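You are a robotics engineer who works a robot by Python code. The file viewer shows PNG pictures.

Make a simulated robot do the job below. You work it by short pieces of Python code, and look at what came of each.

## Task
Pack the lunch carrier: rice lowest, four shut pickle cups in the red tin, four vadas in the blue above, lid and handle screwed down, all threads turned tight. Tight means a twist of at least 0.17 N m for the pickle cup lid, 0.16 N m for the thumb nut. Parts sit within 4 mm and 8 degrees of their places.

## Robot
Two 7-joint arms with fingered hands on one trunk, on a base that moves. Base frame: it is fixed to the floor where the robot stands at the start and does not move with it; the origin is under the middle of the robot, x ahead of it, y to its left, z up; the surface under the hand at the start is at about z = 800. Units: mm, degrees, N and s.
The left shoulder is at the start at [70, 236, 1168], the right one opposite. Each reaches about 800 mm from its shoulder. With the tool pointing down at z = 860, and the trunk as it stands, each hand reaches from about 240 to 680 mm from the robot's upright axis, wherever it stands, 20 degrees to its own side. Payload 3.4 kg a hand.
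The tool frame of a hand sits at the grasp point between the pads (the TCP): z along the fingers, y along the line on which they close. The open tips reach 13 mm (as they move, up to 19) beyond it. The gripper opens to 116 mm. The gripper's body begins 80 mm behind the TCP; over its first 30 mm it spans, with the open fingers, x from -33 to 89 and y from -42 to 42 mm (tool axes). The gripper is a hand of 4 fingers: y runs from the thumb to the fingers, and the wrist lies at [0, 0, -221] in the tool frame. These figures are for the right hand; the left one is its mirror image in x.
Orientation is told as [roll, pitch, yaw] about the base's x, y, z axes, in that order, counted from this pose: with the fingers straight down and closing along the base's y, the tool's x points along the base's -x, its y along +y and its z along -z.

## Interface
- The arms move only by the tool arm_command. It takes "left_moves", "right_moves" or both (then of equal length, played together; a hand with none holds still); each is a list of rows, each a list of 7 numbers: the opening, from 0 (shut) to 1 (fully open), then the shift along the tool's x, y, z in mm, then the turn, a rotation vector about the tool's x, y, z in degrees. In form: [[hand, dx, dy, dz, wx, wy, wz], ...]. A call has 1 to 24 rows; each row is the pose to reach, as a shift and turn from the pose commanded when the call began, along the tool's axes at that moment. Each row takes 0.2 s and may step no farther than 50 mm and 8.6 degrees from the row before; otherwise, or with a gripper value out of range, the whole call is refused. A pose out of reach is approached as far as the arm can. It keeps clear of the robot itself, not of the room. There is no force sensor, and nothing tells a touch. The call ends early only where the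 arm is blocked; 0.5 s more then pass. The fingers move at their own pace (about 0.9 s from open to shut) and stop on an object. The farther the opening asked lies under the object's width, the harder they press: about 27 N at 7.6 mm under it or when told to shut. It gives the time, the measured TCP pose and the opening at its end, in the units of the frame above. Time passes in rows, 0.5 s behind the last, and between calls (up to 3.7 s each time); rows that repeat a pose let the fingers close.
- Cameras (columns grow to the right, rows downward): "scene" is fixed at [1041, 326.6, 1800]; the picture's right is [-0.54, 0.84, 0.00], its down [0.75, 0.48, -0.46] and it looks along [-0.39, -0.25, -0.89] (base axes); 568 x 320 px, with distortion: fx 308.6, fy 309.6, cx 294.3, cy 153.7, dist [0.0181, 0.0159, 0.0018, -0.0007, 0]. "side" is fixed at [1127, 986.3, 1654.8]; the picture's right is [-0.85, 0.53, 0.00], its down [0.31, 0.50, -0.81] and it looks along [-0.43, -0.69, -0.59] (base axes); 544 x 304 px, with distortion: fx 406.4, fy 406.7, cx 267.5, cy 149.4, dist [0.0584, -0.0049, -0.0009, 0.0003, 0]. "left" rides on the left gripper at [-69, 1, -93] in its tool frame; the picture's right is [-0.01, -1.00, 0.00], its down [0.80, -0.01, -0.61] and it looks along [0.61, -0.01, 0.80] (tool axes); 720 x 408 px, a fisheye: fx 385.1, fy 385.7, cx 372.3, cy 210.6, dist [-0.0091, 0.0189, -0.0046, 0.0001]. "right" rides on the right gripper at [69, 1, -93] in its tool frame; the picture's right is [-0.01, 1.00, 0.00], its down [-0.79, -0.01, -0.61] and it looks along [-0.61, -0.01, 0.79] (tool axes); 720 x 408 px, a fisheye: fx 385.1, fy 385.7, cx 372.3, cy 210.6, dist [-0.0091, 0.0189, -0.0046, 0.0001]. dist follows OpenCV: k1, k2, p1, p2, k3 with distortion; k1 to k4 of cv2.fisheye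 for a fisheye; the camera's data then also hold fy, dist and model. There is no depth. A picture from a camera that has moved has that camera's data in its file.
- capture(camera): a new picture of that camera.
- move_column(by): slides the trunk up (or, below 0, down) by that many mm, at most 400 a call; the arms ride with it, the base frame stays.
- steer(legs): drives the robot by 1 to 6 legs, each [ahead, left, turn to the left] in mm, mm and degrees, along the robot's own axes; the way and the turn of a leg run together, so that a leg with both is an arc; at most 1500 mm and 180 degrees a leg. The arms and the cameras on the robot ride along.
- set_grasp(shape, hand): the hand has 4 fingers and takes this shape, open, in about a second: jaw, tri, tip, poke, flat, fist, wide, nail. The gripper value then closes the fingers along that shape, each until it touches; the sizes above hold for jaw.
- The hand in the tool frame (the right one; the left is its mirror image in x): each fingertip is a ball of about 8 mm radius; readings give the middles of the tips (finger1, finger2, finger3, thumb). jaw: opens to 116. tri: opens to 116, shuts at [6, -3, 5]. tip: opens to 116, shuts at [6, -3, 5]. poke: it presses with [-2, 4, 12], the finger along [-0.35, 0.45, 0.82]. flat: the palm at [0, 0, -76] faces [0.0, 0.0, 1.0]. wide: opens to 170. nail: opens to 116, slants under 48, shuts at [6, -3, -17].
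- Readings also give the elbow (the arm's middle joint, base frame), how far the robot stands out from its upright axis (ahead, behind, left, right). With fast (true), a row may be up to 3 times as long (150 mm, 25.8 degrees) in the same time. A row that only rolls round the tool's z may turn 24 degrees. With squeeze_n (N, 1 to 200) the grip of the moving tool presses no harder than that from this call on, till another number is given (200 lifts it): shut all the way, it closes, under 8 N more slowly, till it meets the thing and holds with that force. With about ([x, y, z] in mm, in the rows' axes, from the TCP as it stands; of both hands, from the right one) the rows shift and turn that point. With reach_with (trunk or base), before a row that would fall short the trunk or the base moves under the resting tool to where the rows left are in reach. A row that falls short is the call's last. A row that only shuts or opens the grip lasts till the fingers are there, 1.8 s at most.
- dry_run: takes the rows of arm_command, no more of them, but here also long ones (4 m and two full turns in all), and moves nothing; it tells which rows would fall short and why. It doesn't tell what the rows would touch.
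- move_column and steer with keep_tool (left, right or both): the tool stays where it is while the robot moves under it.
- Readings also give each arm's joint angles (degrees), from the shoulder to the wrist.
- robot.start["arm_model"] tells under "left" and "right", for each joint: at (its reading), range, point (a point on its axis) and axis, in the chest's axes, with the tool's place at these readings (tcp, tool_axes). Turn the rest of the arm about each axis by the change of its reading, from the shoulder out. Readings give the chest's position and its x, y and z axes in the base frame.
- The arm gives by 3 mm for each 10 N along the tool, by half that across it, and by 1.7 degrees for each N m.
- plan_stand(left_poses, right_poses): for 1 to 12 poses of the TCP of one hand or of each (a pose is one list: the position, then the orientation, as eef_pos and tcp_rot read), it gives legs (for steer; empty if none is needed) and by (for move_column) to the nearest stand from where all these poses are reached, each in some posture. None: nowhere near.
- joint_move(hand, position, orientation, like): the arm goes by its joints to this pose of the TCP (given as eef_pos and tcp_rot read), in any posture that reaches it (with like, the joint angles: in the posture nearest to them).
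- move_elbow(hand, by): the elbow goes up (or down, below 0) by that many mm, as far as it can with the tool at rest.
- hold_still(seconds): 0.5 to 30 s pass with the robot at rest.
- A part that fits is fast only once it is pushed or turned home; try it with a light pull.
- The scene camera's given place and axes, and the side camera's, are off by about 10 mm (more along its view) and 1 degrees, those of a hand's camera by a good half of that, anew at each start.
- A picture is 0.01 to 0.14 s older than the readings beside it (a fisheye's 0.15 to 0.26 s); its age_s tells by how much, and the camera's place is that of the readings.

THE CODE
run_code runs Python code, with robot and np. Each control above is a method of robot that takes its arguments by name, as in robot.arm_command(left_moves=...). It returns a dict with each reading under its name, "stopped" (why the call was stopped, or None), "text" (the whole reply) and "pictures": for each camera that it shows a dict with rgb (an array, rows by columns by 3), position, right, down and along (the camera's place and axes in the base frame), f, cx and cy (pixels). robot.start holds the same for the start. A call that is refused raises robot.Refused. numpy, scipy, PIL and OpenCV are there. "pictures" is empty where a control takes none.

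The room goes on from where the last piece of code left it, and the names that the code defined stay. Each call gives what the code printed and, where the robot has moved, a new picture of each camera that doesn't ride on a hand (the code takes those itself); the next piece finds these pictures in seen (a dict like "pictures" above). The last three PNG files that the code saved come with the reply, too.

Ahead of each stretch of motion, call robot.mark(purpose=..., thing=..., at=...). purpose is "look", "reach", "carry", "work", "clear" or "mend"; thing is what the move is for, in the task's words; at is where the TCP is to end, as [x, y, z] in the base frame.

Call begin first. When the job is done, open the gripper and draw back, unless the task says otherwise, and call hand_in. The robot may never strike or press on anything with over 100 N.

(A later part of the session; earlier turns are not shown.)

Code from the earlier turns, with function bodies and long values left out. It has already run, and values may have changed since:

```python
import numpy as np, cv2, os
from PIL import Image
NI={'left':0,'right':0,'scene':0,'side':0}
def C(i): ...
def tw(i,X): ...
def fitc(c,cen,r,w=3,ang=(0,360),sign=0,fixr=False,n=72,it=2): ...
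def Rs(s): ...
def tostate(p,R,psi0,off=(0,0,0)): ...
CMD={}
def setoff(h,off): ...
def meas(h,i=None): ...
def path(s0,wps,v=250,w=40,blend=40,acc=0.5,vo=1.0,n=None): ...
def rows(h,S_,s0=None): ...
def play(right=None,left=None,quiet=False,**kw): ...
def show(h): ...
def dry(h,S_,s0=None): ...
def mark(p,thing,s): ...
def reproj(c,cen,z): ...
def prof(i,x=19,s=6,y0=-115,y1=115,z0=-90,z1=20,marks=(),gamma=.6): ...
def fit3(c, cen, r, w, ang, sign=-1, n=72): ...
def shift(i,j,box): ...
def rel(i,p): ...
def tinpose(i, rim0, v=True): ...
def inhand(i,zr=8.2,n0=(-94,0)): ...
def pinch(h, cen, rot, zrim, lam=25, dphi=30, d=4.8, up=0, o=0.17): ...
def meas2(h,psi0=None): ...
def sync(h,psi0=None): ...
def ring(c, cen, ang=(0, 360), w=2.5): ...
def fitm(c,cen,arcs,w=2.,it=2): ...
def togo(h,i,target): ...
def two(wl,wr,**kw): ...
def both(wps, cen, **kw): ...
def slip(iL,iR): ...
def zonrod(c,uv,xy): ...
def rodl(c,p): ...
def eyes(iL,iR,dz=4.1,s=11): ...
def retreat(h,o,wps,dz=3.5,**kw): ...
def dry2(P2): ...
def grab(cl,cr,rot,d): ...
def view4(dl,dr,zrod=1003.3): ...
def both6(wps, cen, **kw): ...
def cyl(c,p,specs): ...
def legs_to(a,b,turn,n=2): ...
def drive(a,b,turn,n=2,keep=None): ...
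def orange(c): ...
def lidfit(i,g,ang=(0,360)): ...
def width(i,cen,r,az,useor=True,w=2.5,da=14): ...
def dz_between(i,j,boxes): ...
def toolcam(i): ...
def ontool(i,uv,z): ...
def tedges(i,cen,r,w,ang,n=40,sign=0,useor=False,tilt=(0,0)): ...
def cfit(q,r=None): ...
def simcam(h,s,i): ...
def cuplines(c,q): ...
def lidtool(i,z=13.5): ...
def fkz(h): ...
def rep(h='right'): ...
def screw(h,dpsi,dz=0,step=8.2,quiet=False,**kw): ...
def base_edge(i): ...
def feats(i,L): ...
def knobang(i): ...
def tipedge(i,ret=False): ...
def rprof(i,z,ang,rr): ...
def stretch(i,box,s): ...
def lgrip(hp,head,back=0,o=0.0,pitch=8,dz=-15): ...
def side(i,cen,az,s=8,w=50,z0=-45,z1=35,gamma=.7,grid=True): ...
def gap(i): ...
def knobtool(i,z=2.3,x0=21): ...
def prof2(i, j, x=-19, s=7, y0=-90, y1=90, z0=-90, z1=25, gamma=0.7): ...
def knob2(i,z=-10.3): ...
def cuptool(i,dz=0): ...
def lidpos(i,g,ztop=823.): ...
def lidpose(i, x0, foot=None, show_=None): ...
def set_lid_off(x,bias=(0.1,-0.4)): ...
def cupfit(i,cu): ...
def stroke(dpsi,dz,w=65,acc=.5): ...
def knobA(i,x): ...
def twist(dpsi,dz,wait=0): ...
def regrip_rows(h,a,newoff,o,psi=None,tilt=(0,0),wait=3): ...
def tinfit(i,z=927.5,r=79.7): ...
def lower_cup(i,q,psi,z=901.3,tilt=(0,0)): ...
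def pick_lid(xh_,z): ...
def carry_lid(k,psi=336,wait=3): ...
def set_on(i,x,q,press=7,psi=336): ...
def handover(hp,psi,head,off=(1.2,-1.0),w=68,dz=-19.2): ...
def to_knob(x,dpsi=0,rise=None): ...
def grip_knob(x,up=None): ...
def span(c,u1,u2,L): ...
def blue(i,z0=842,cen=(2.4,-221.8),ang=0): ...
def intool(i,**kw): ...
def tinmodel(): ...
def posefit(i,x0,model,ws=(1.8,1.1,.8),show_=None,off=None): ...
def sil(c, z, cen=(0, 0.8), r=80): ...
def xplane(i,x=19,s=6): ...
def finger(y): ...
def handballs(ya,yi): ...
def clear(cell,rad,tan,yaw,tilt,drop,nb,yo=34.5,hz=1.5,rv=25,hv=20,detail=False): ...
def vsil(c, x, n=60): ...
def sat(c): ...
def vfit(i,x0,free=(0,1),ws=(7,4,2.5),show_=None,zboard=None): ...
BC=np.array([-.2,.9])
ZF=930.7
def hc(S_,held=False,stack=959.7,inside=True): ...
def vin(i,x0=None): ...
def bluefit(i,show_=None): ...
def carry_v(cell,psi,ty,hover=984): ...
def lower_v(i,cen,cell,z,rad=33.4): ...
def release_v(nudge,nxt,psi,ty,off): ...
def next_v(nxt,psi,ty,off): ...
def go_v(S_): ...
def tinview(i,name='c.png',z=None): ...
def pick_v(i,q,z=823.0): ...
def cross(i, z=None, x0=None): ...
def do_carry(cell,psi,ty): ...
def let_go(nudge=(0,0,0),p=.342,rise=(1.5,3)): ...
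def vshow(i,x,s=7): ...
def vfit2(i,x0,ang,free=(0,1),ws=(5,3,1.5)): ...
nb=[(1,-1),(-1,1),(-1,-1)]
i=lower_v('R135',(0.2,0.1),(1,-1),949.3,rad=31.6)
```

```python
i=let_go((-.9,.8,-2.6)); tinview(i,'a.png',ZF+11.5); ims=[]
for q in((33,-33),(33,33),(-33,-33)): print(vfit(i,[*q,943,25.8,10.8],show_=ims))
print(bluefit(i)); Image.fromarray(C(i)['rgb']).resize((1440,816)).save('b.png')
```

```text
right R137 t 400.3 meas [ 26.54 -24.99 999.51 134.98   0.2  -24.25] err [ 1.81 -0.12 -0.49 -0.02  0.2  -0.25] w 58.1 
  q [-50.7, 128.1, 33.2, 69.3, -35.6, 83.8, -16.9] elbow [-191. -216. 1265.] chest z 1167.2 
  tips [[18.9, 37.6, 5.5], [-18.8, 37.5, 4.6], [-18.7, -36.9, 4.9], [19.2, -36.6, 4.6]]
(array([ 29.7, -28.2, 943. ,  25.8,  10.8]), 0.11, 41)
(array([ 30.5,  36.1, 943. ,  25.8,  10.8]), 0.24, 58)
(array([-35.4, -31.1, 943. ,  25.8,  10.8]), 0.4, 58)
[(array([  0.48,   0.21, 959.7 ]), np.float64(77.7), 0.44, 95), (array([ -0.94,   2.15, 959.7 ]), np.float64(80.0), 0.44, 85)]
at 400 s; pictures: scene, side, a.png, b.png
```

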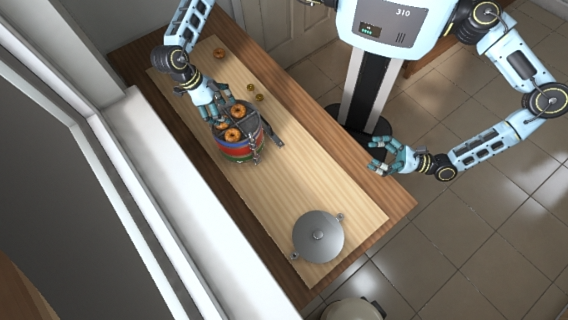

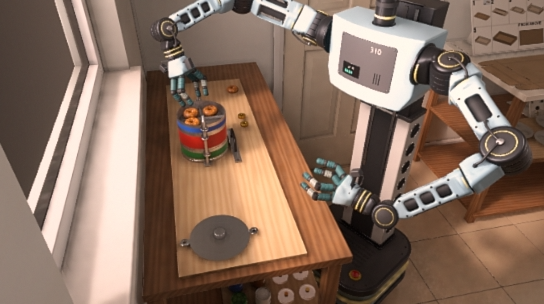

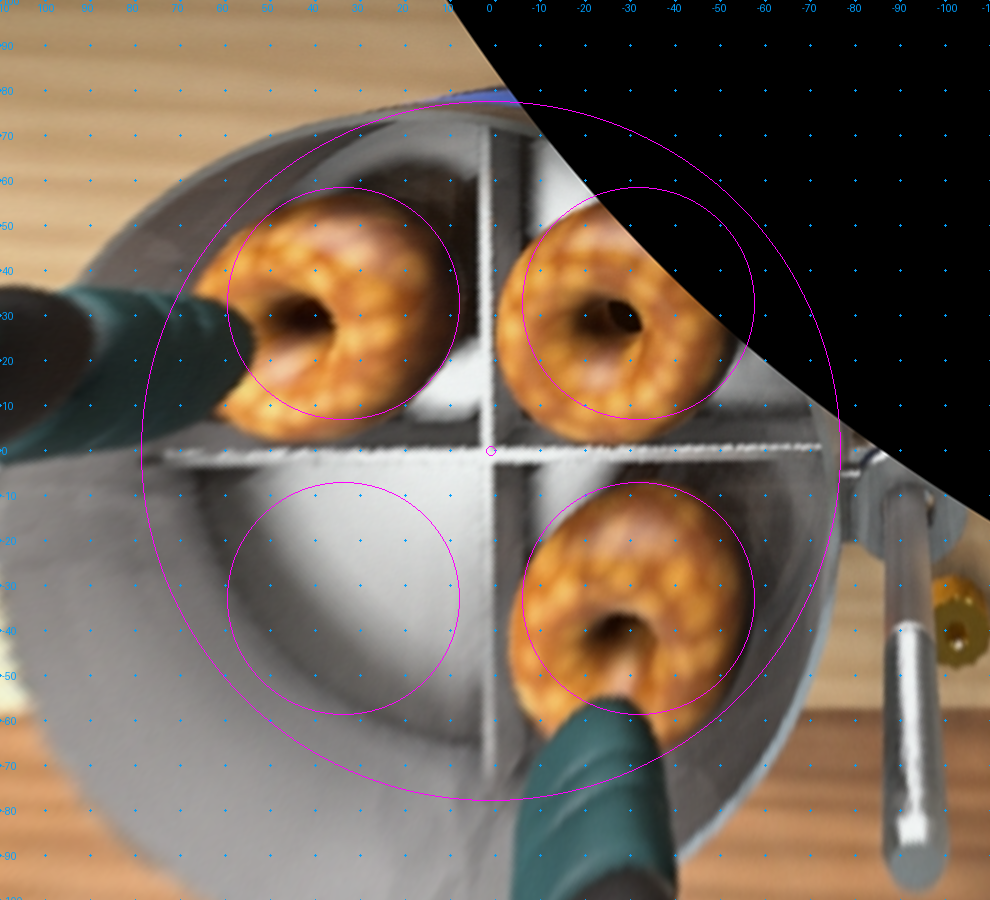

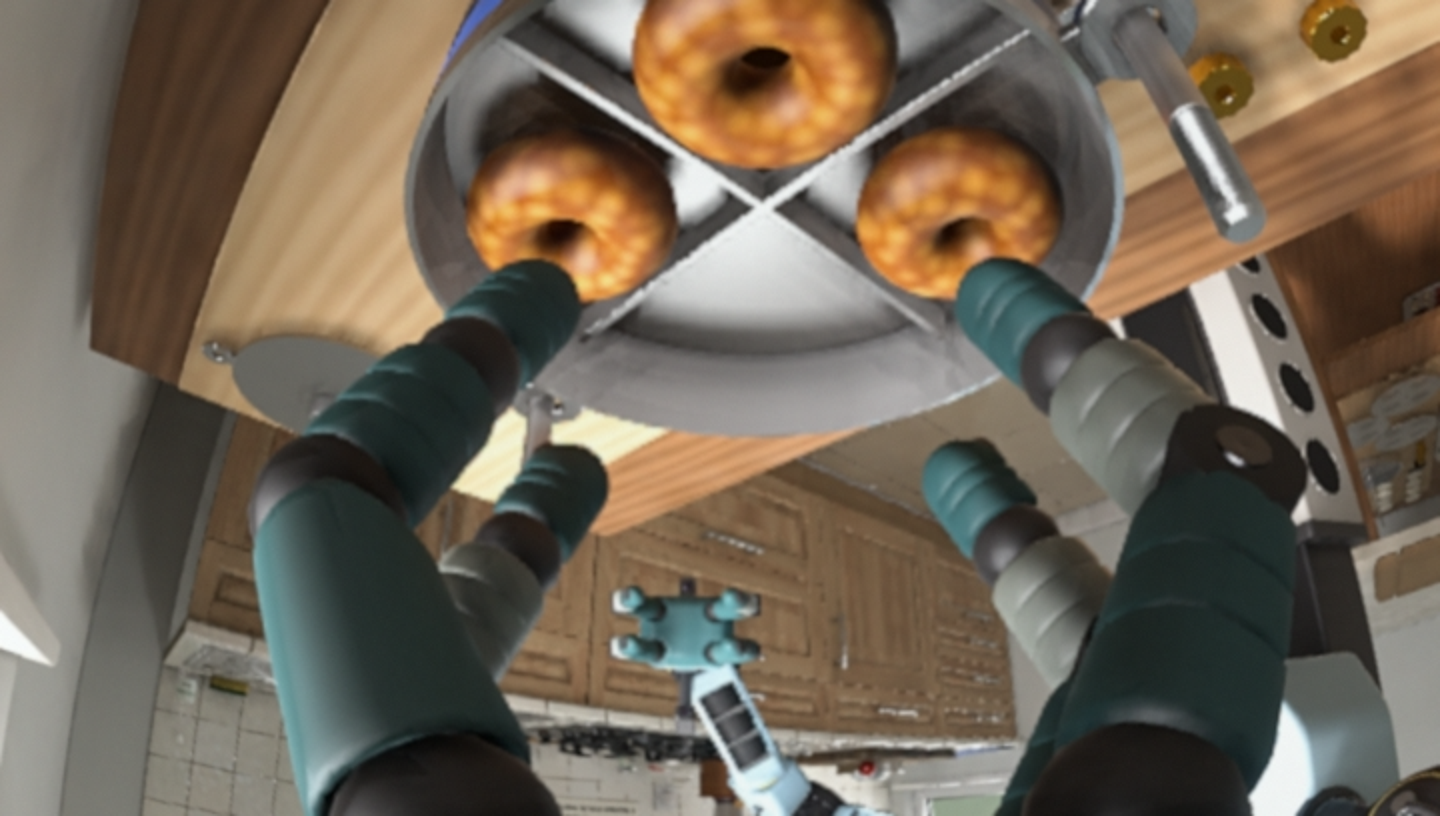

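```python
S_=next_v((-162.8,-399.5),135,24,(-19,0,4.7)); print(S_.round(0)); go_v(S_)
```

```text
{'rod': (19.7, [-13.0, -32.0, 1043.0]), 'wall': (42.6, [-1.0, -3.0, 1022.0]), 'eye': (47.6, [-1.0, -3.0, 1022.0]), 'board': (38.9, [-163.0, -400.0, 860.0])}
15
[[  -1.   -3. 1022.  135.    0.  -24.    0.]
 [  -5.  -12. 1039.  135.    0.  -24.    0.]
 [ -17.  -43. 1045.  135.    0.  -19.    0.]
 [ -34.  -83. 1043.  135.    0.  -12.    0.]
 [ -50. -124. 1042.  135.    0.   -6.    0.]
 [ -67. -164. 1035.  135.    0.    0.    0.]
 [ -82. -202. 1020.  135.    0.    5.    0.]
 [ -97. -238.  999.  135.    0.    9.    0.]
 [-111. -273.  978.  135.    0.   12.    0.]
 [-126. -309.  956.  135.    0.   15.    0.]
 [-140. -344.  934.  135.    0.   19.    0.]
 [-154. -379.  913.  135.    0.   22.    0.]
 [-162. -399.  887.  135.    0.   24.    0.]
 [-163. -400.  867.  135.    0.   24.    0.]
 [-163. -400.  860.  135.    0.   24.    0.]]
dry every row is in reach
right R138 t 404.2 meas [-160.44 -399.12  858.41  135.25   -0.05   23.89] err [ 2.36  0.38 -1.59  0.25 -0.05 -0.11] w 60.0 
  q [-50.0, 24.5, 66.6, 122.9, -139.7, 88.1, -47.0] elbow [-515. -322. 1006.] chest z 1170.8 
  tips [[18.9, 37.6, 5.5], [-20.4, 38.0, 4.6], [-18.7, -38.4, 5.0], [19.1, -38.5, 4.9]]
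  cmd [-162.8  -399.5   860.    135.      0.     24.      0.36] read [-162.52 -399.93  858.95  135.08   -0.09   24.1 ] fk [-164.7 -400.8  861.3] [240.0, -130.0]
(array([-162.7, -400.6,  818.3,   25.8,   10.8]), 0.1, 60)
(array([-162.1, -401.5,  821.8,   25.8,   10.8]), 0.41, 60)
at 404 s; pictures: scene, side, a.png, b.png
```

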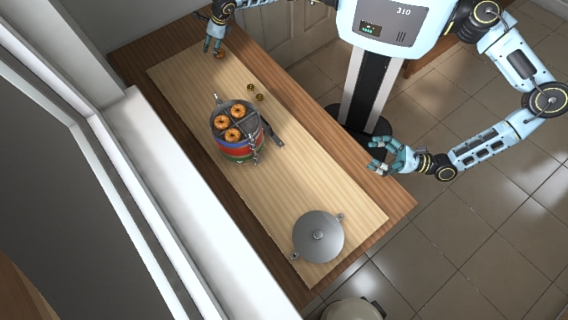

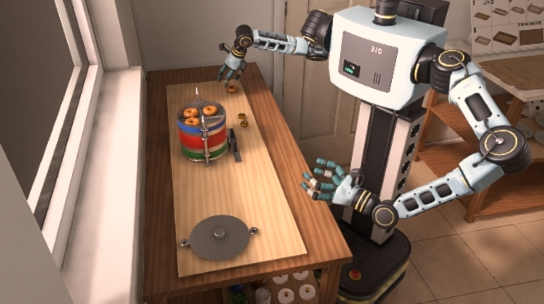

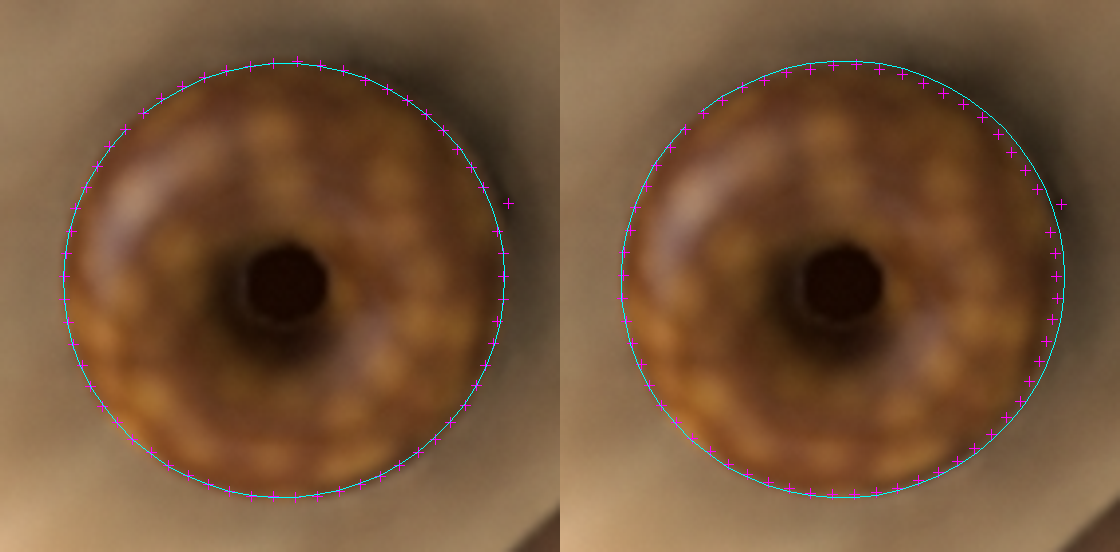

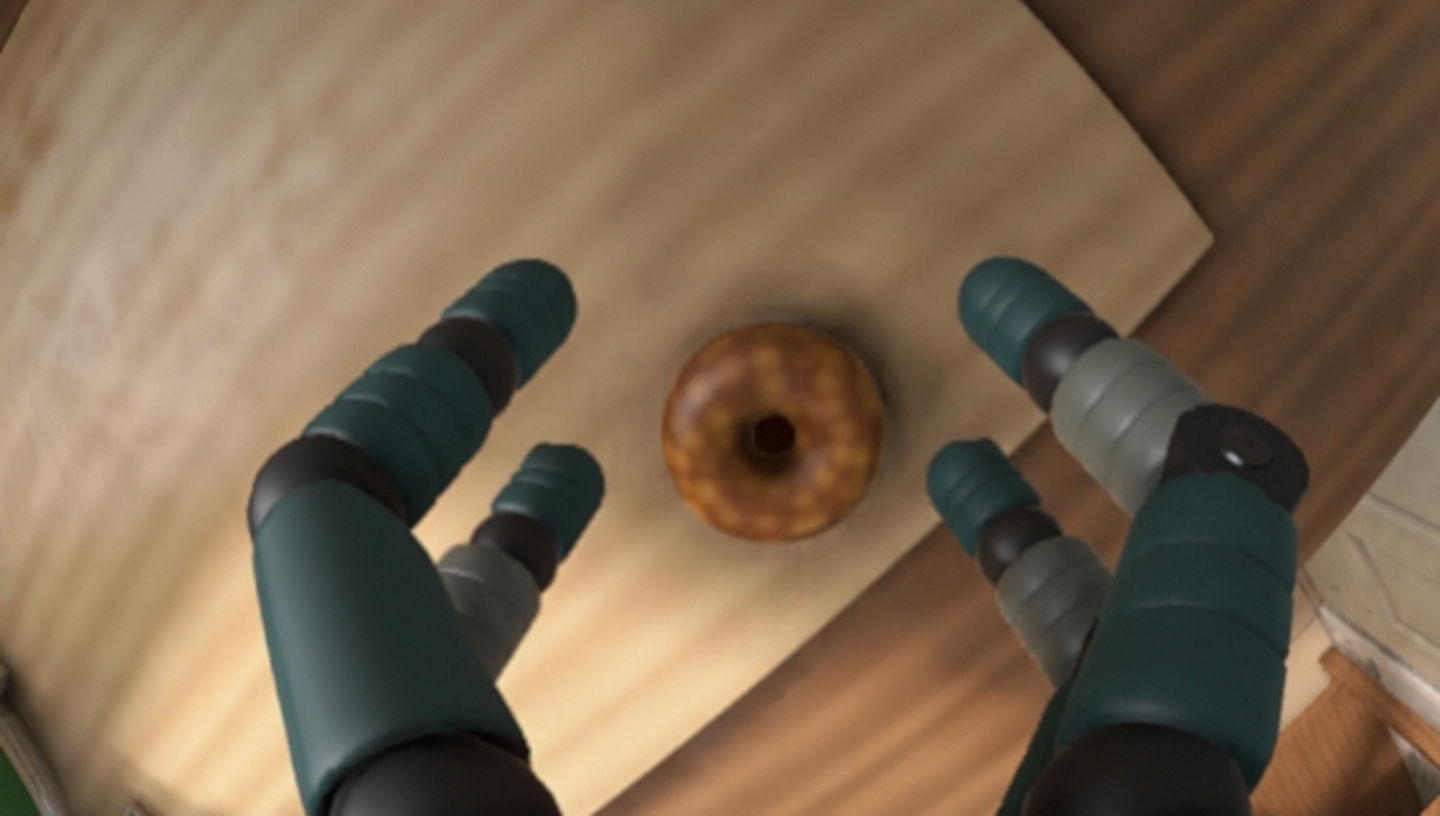

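```python
i=pick_v('R138',(-162.4,-401.0),821.6)
```

```text
[-164.76 -401.38  823.19  135.      0.     24.      0.35]
right R139 t 406.9 meas [-162.77 -401.27  823.    135.19   -0.05   24.05] err [ 2.    0.11 -0.19  0.19 -0.05  0.05] w 43.3 
  q [-49.9, 22.3, 61.7, 119.9, -143.1, 82.1, -47.3] elbow [-518. -316. 1004.] chest z 1170.8 
  tips [[19.5, 27.9, 5.8], [-19.1, 32.4, 5.1], [-19.1, -32.1, 4.7], [19.5, -29.2, 4.8]]
  cmd [-164.76 -401.38  823.19  135.      0.     24.      0.25] read [-165.08 -401.1   823.15  135.08   -0.09   24.1 ] fk [-168.  -402.7  824. ] [240.0, -130.0]
vada (array([-162.7, -400.9,  820.9,   25.8,   10.8]), 0.12, 59) minus pinch [ 0.1  0.4 -2.1]
at 407 s; pictures: scene, side, a.png, b.png
```

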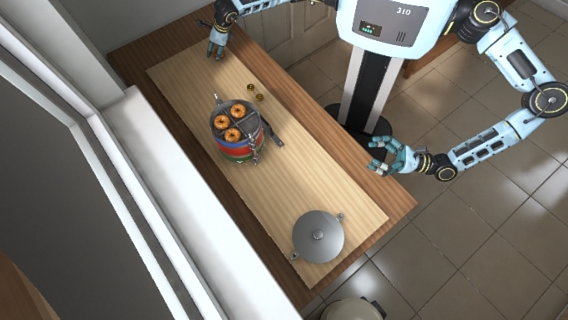

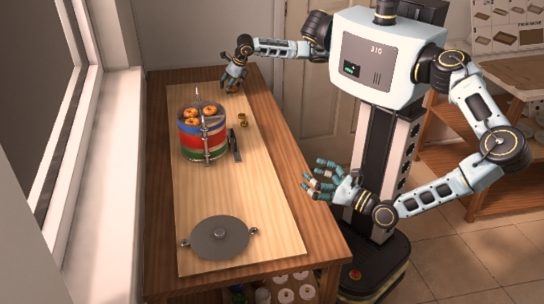

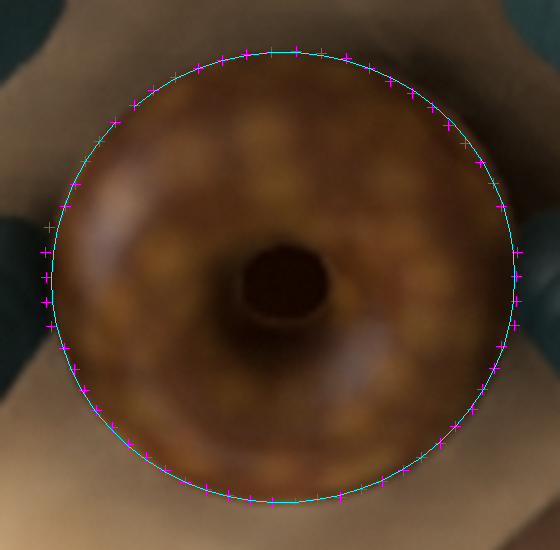

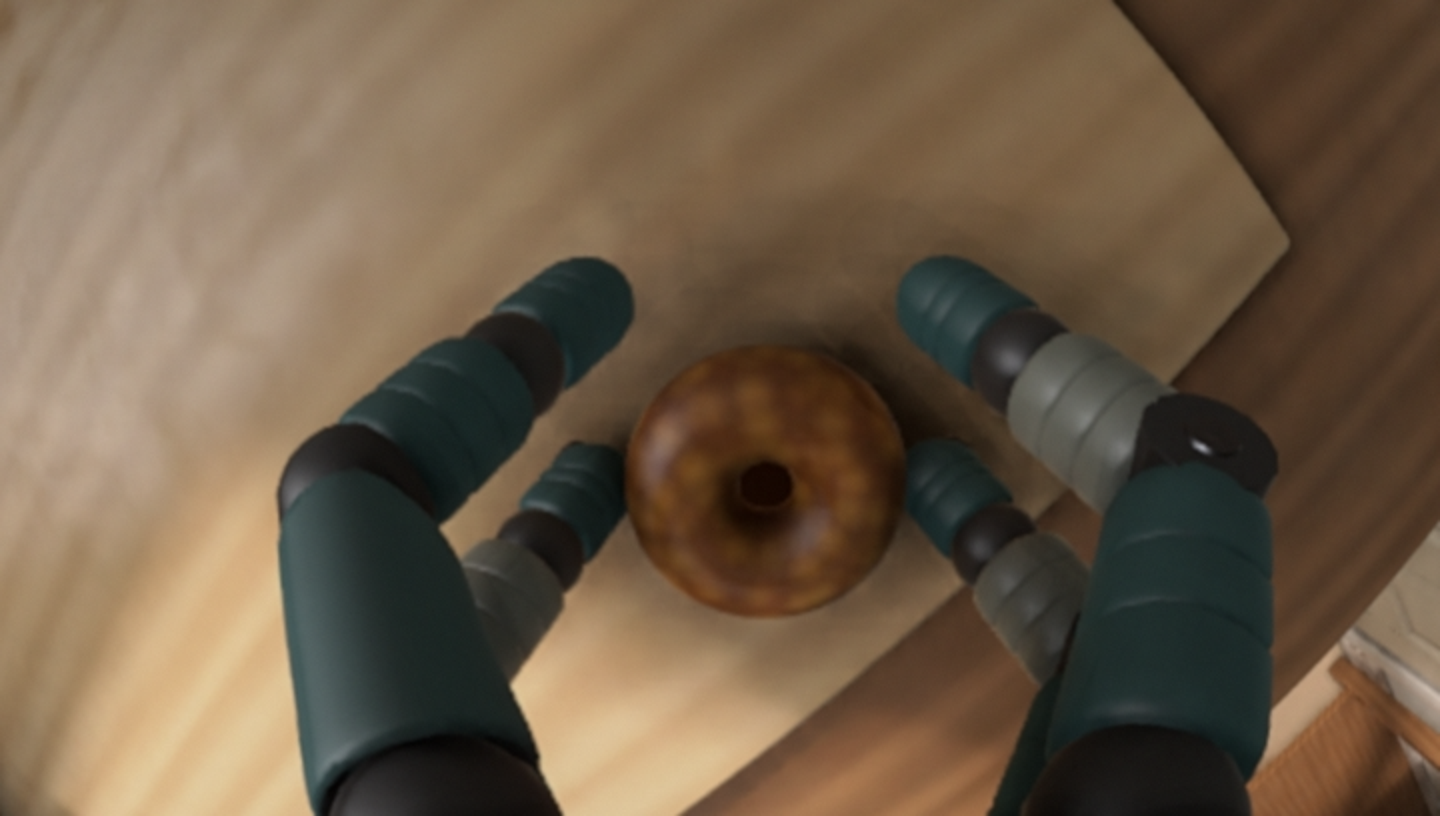

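```python
i=do_carry((-1,1),135,24)
```

```text
{'rod': (11.9, [-34.0, 34.0, 984.0]), 'wall': (17.2, [-34.0, 34.0, 984.0]), 'eye': (30.1, [-34.0, 34.0, 984.0]), 'board': (7.8, [-165.0, -401.0, 831.0])}
dry every row is in reach
right R140 t 411.4 meas [-32.66  35.01 984.06 134.98   0.04  23.82] err [ 0.84  0.81  0.06 -0.02  0.04 -0.18] w 42.2 
  q [-52.0, 133.1, 48.3, 105.3, -88.7, 85.8, 34.4] elbow [-187. -193. 1276.] chest z 1168.0 
  tips [[19.5, 27.9, 5.8], [-19.2, 30.4, 5.0], [-18.4, -29.8, 5.0], [19.5, -29.2, 4.8]]
  cmd [-33.5   34.2  984.   135.     0.    24.     0.25] read [-34.61  33.87 983.21 135.1   -0.    23.9 ] fk [-37.2  32.3 984.8] [140.0, -200.0]
vada (array([-32.1,  35. , 982.4,  25.8,  10.8]), 0.1, 60) minus pinch [ 0.6 -0.  -1.7]
[(array([ -1.25,   0.72, 959.7 ]), np.float64(77.7), 0.28, 111), (array([ -0.97,   0.74, 959.7 ]), np.float64(80.0), 0.21, 99)] [-0.1  0.8]
at 411 s; pictures: scene, side, a.png, b.png
```

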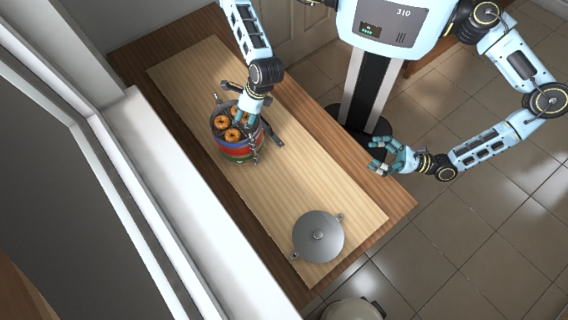

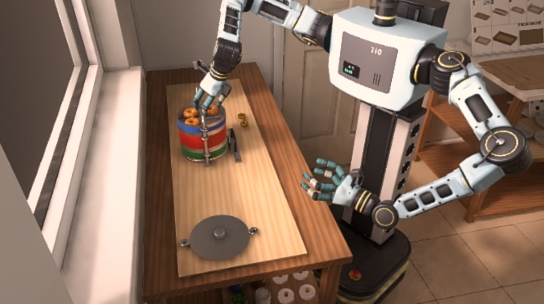

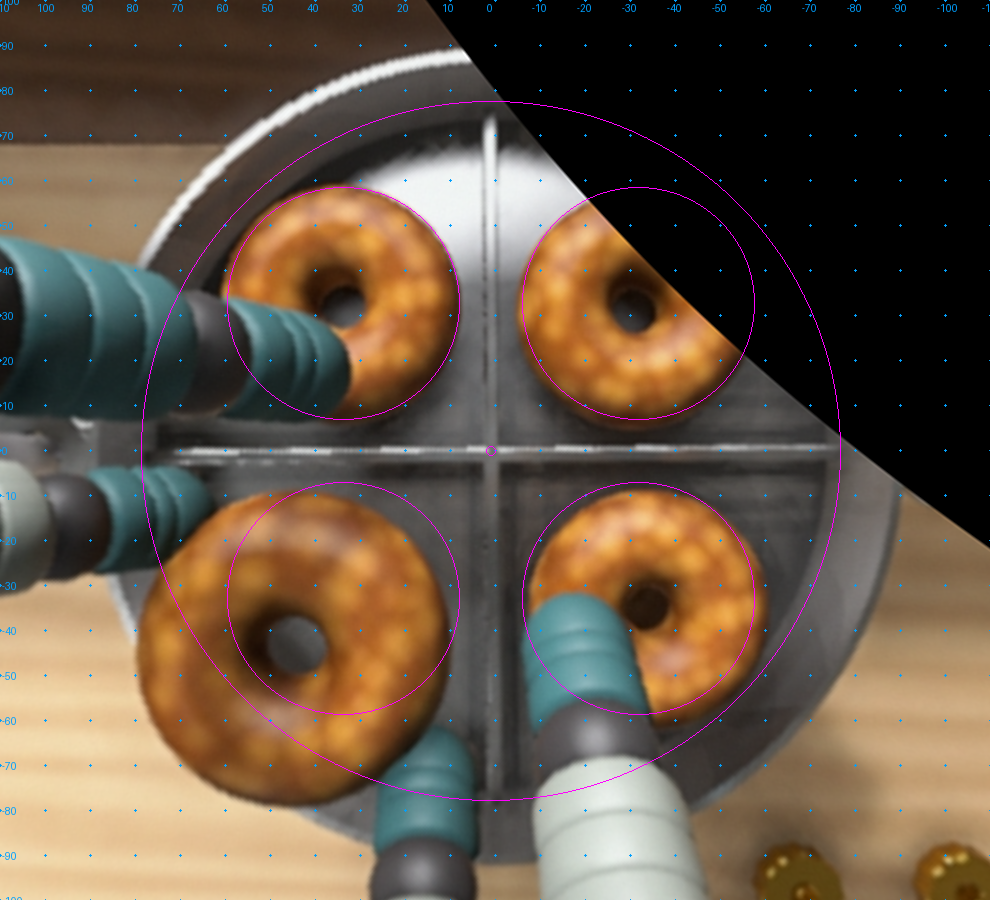

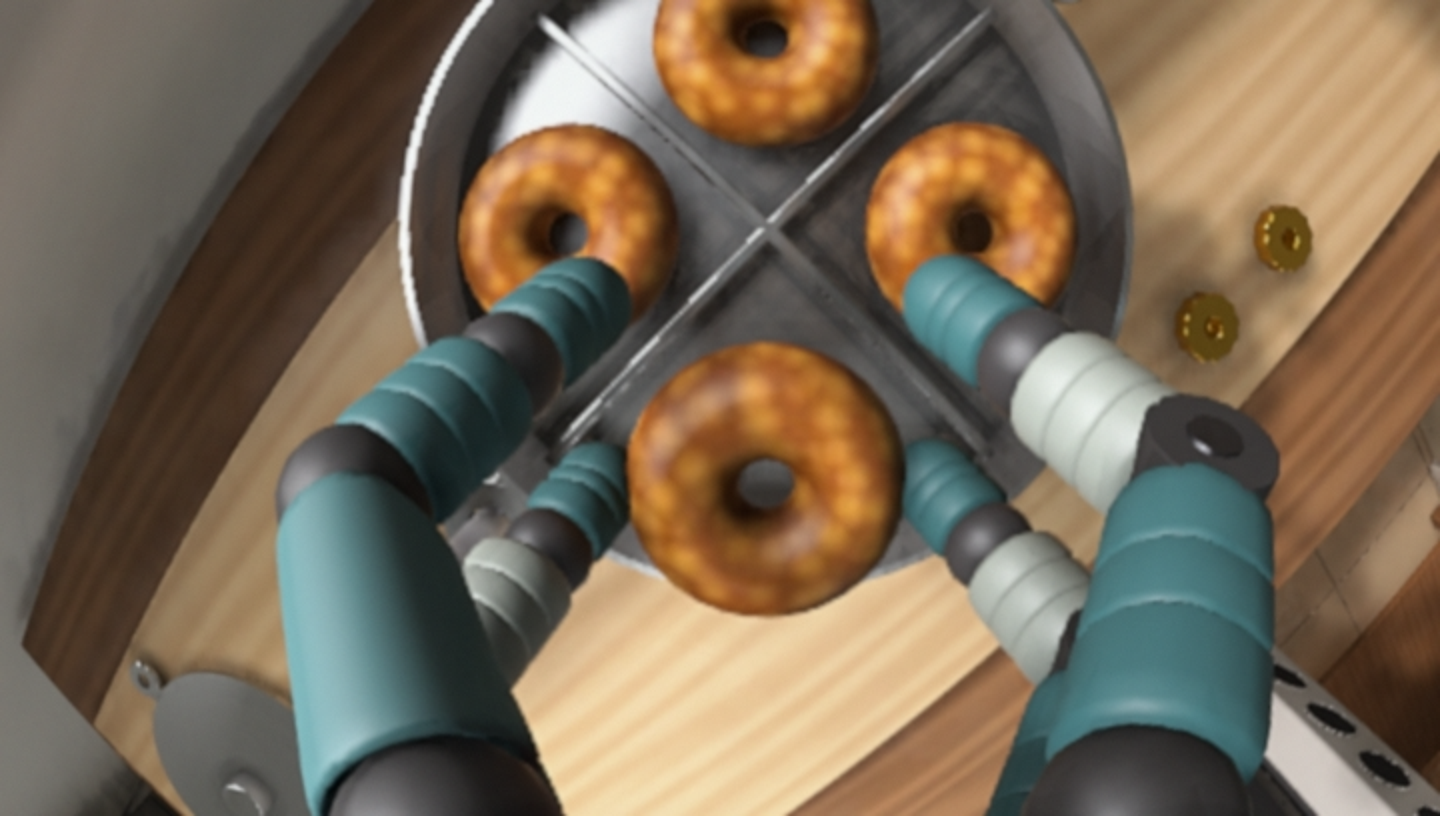

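```python
i=lower_v('R140',(-.8,.7),(-1,1),948.0,rad=33.0)
print(bluefit(i),cross(i)); Image.fromarray(C(i)['rgb']).resize((1440,816)).save('b.png'); tinview(i,'a.png',ZF+9.5)
for z in(958,960,962): print(z,fitc(C(i),(*BC,z),77.7,2,(0,360),n=180,it=3))
```

```text
[-34.64  32.89 947.94 135.     0.    24.     0.25]
right R141 t 412.9 meas [-31.86  30.98 948.93 135.09   0.05  24.15] err [ 2.78 -1.91  0.99  0.09  0.05  0.15] w 42.5 
  q [-55.2, 133.7, 45.8, 105.9, -91.5, 81.7, 36.9] elbow [-186. -186. 1268.] chest z 1168.1 
  tips [[19.5, 27.9, 5.8], [-19.2, 30.4, 5.0], [-18.4, -29.8, 5.0], [19.5, -29.2, 4.8]]
  cmd [-34.64  32.89 947.94 135.     0.    24.     0.25] read [-34.29  32.04 948.65 135.1   -0.    24.1 ] fk [-37.8  29.7 949.5] [130.0, -200.0]
vada (array([-30.4,  31.4, 949.1,  25.8,  10.8]), 0.11, 60) minus pinch [1.5 0.4 0.2]
[(array([  0.39,   0.13, 959.7 ]), np.float64(77.7), 0.27, 102), (array([  0.68,   0.37, 959.7 ]), np.float64(80.0), 0.23, 97)] [ 1.5 -0. ]
958 (array([  0.46,  -0.54, 958.  ]), np.float64(79.29), 0.09, 106)
960 (array([  0.48,  -0.48, 960.  ]), np.float64(78.01), 0.1, 105)
962 (array([  1.86,   0.03, 962.  ]), np.float64(77.83), 0.21, 100)
at 413 s; pictures: scene, side, b.png, a.png
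```

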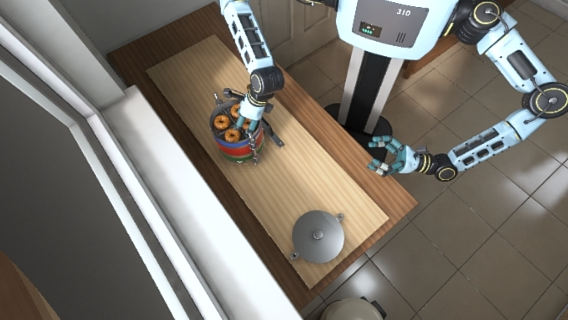

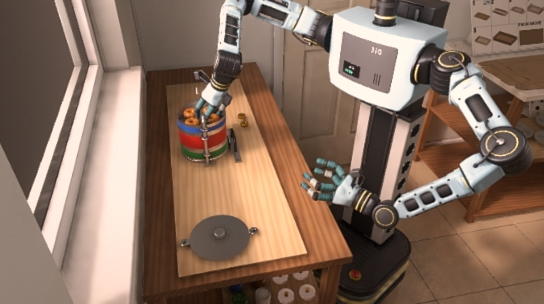

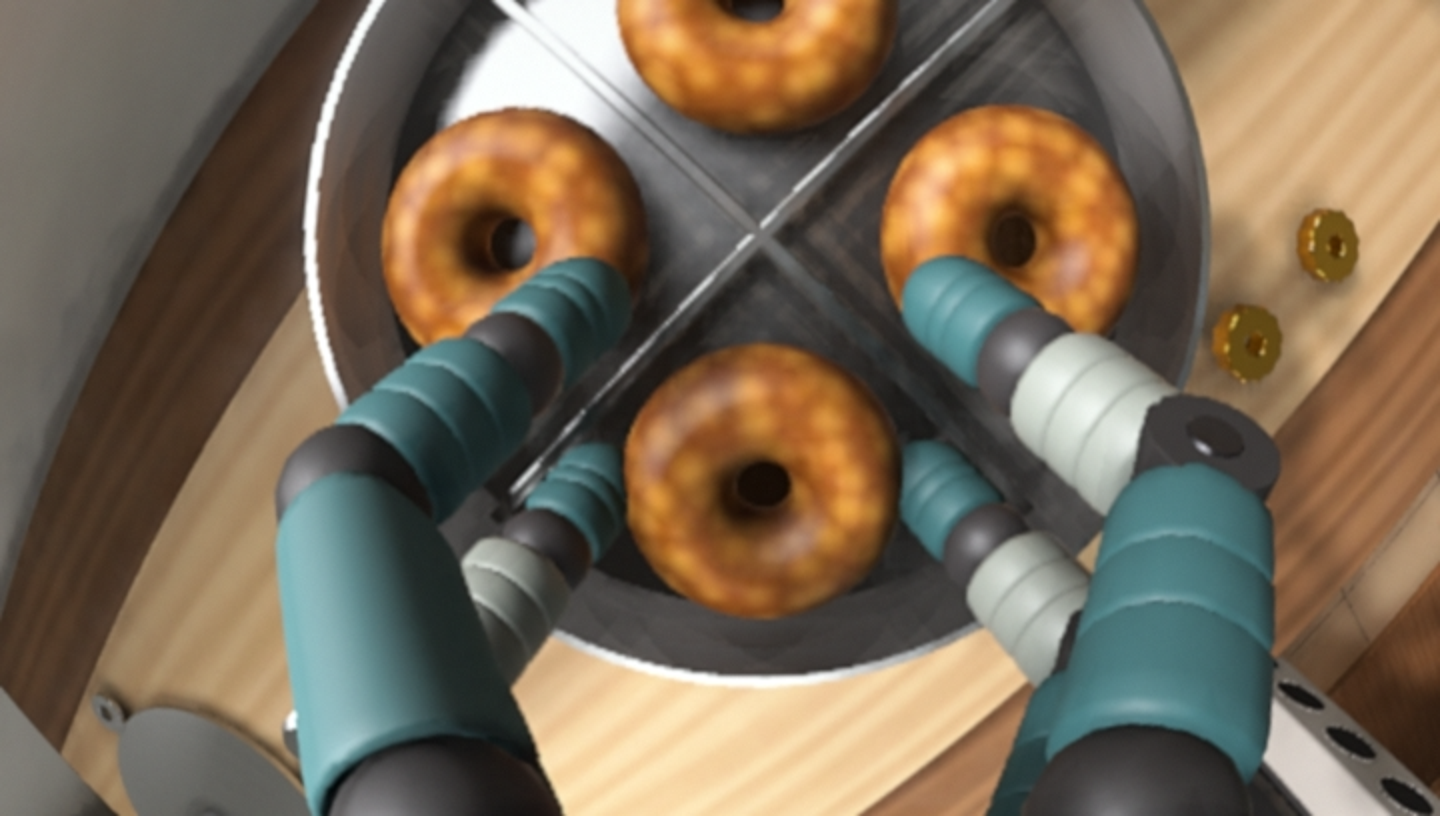

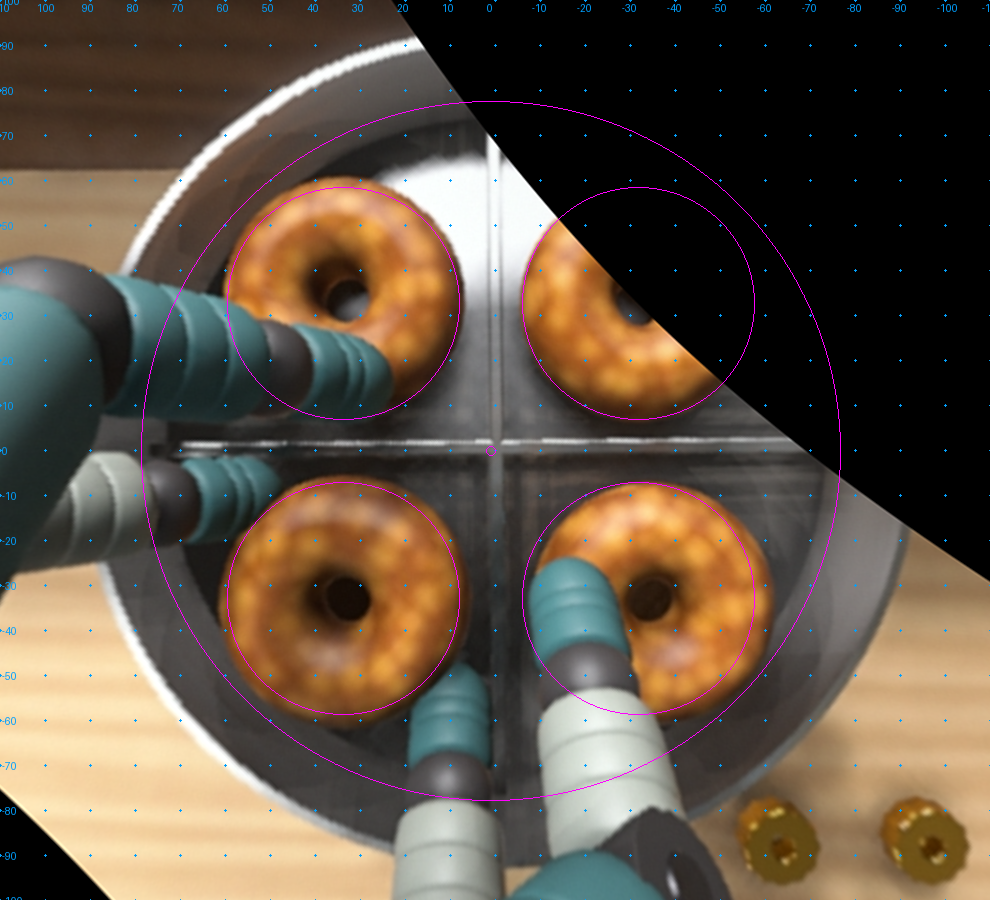

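```python
g=CMD['right'].copy(); a=g.copy(); a[:3]+=[-1.2,1.1,-.7]; r1=a.copy(); r1[6]=.342; r1[2]+=1.5; r2=r1.copy(); r2[2]+=1.5; up=r2.copy(); up[2]=978; e=r2.copy(); e[:3]=[-20,20,1035]; e[5]=12
S_=np.vstack([[a,a,r1,r2],path(r2,[up,e],v=140,blend=12,acc=.5)]); hc(S_); mark('clear','vada',e); play(right=S_); i='R%d'%NI['right']
tinview(i,'a.png',ZF+11); 
for q in((33,-33),(33,33),(-33,-33),(-33,33)): print(vfit(i,[*q,942.5,25.8,10.8]))
print(bluefit(i),cross(i,ZF+9)); Image.fromarray(C(i)['rgb']).resize((1440,816)).save('b.png')
```

```text
{'rod': (2.7, [-36.0, 34.0, 960.0]), 'wall': (-0.8, [-36.0, 34.0, 949.0]), 'eye': (7.7, [-36.0, 34.0, 949.0]), 'board': (126.2, [-36.0, 34.0, 947.0])}
right R142 t 415.4 meas [ -18.29   18.77 1034.69  135.22    0.22   11.86] err [ 1.71 -1.23 -0.31  0.22  0.22 -0.14] w 58.6 
  q [-48.0, 126.3, 51.8, 97.2, -78.5, 88.8, 19.6] elbow [-201. -226. 1277.] chest z 1169.8 
  tips [[19.3, 37.3, 4.9], [-18.2, 36.7, 4.5], [-18.9, -36.3, 5.4], [17.8, -37.6, 4.4]]
(array([ 31.6, -30. , 942.5,  25.8,  10.8]), 0.2, 48)
(array([ 35.6,  37.3, 942.5,  25.8,  10.8]), 0.28, 58)
(array([-36.9, -34.5, 942.5,  25.8,  10.8]), 0.2, 57)
(array([-28. ,  28. , 942.5,  25.8,  10.8]), 0.51, 60)
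[(array([ -0.44,   1.24, 959.7 ]), np.float64(77.7), 0.27, 92), (array([  0.13,  -0.16, 959.7 ]), np.float64(80.0), 0.31, 91)] [0.5 0.8]
at 415 s; pictures: scene, side, a.png, b.png
```

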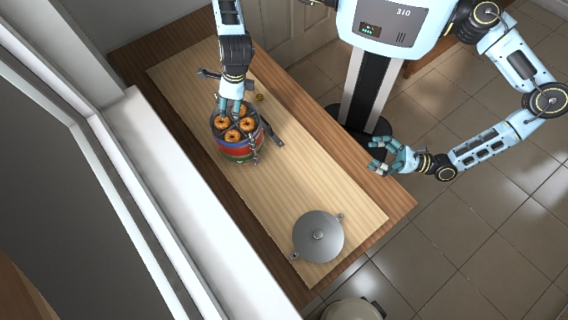

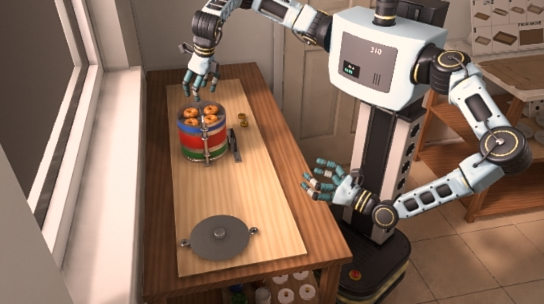

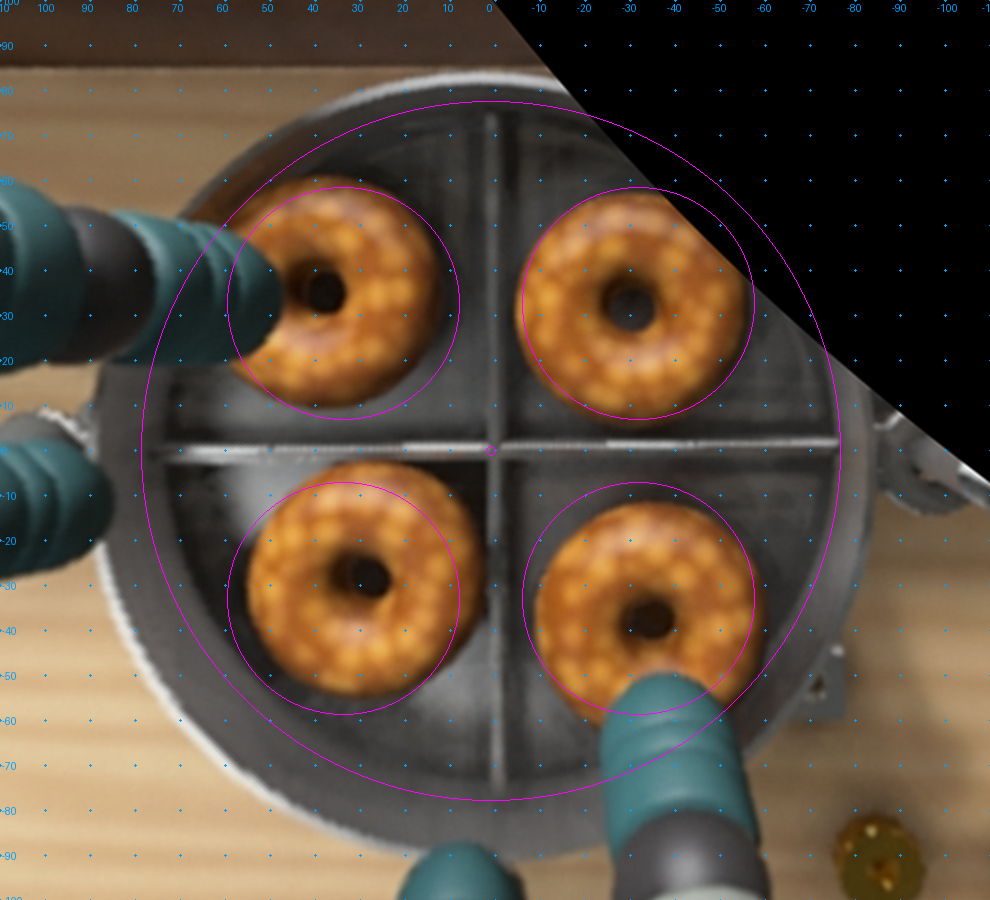

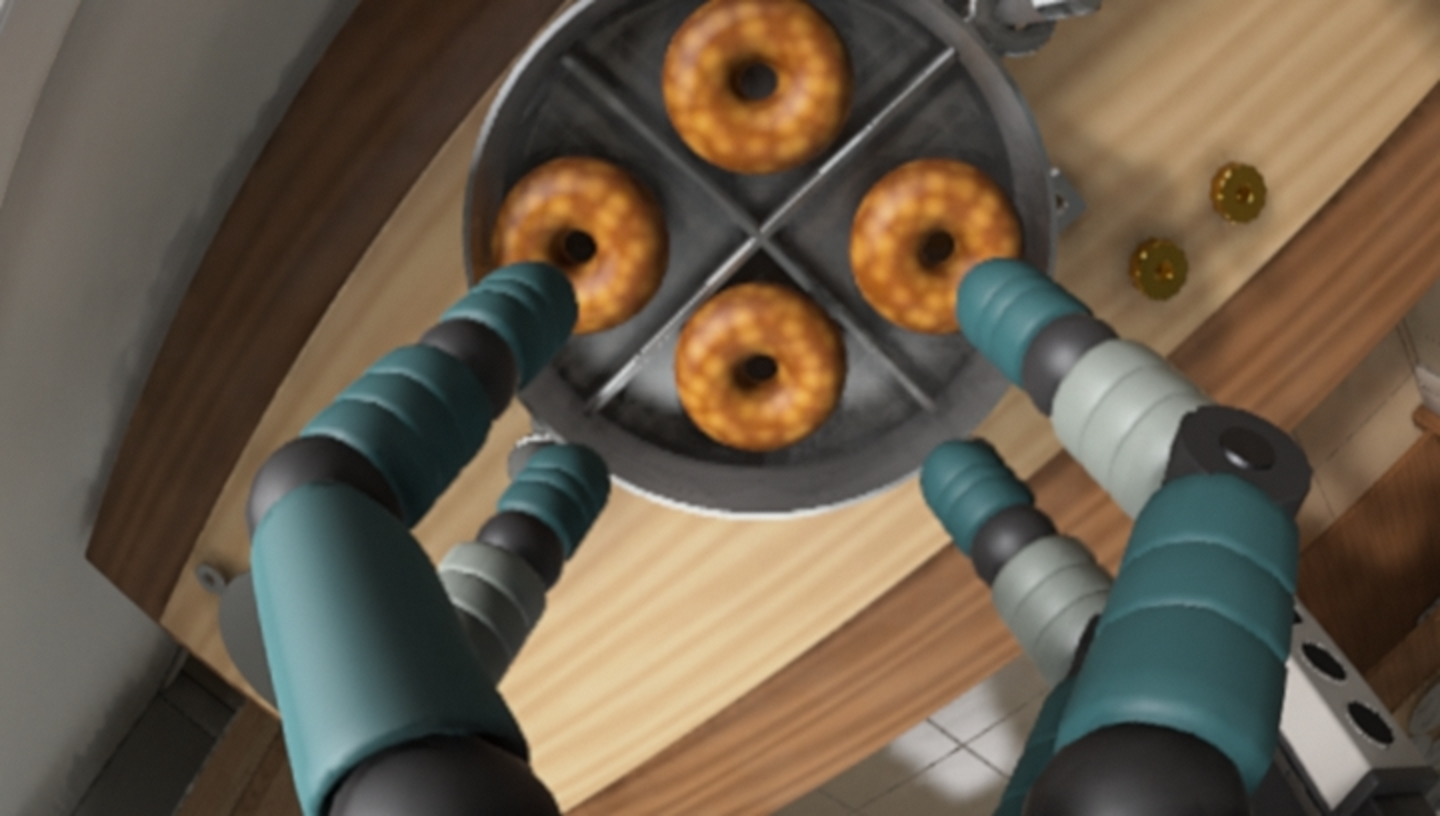

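```python
g=CMD['right'].copy(); tg=togo('right','R142',[-.65,1.4,962,135,0,10,.49]); tg[3:]=[135,0,10,.49]; print(tg)
S_=path(g,[[tg[0],tg[1],990,135,0,10,.49],tg],v=120,blend=15,acc=.5); hc(S_)
mark('mend','vadas',[0,1,956])
if dry2(dict(right=S_)):
    play(right=S_); rep(); i='R%d'%NI['right']; tinview(i,'a.png',ZF+11); Image.fromarray(C(i)['rgb']).resize((1440,816)).save('b.png')
    for q in((31,-30),(35,37),(-37,-35),(-28,28)): print(vfit(i,[*q,942.5,25.8,10.8]))
    print(bluefit(i),cross(i,ZF+9))
    for z in(959,961): print(z,fitc(C(i),(*BC,z),77.7,2,(0,360),n=180,it=3))
```

```text
[ -2.36   2.63 962.31 135.     0.    10.     0.49]
{'rod': (23.4, [-2.0, 3.0, 962.0]), 'wall': (10.5, [-2.0, 3.0, 962.0]), 'eye': (17.9, [-2.0, 3.0, 962.0]), 'board': (140.6, [-2.0, 3.0, 962.0])}
dry every row is in reach
right R143 t 417.0 meas [ -1.7    1.48 963.   135.1    0.23   9.9 ] err [ 0.66 -1.15  0.69  0.1   0.23 -0.1 ] w 83.3 
  q [-51.0, 126.0, 41.5, 95.9, -79.1, 76.1, 16.7] elbow [-194. -224. 1267.] chest z 1170.0 
  tips [[18.6, 49.1, 5.6], [-18.0, 49.8, 5.1], [-18.5, -49.0, 4.7], [17.7, -48.2, 5.2]]
  cmd [ -2.36   2.63 962.31 135.     0.    10.     0.49] read [ -2.53   0.68 961.73 135.12   0.2    9.8 ] fk [ -5.4   0.1 962.8] [160.0, -190.0]
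(array([ 30.3, -29.8, 942.5,  25.8,  10.8]), 0.29, 60)
(array([ 34. ,  38.7, 942.5,  25.8,  10.8]), 0.25, 54)
(array([-38.8, -33.9, 942.5,  25.8,  10.8]), 0.29, 52)
(array([-30. ,  29. , 942.5,  25.8,  10.8]), 0.2, 60)
[(array([  0.52,   3.09, 959.7 ]), np.float64(77.7), 0.36, 109), (array([ -1.5 ,   0.42, 959.7 ]), np.float64(80.0), 0.2, 160)] [-2.4  1.5]
959 (array([  0.41,   0.79, 959.  ]), np.float64(78.59), 0.41, 133)
961 (array([ -0.62,   1.01, 961.  ]), np.float64(78.86), 0.38, 142)
at 417 s; pictures: scene, side, a.png, b.png
```

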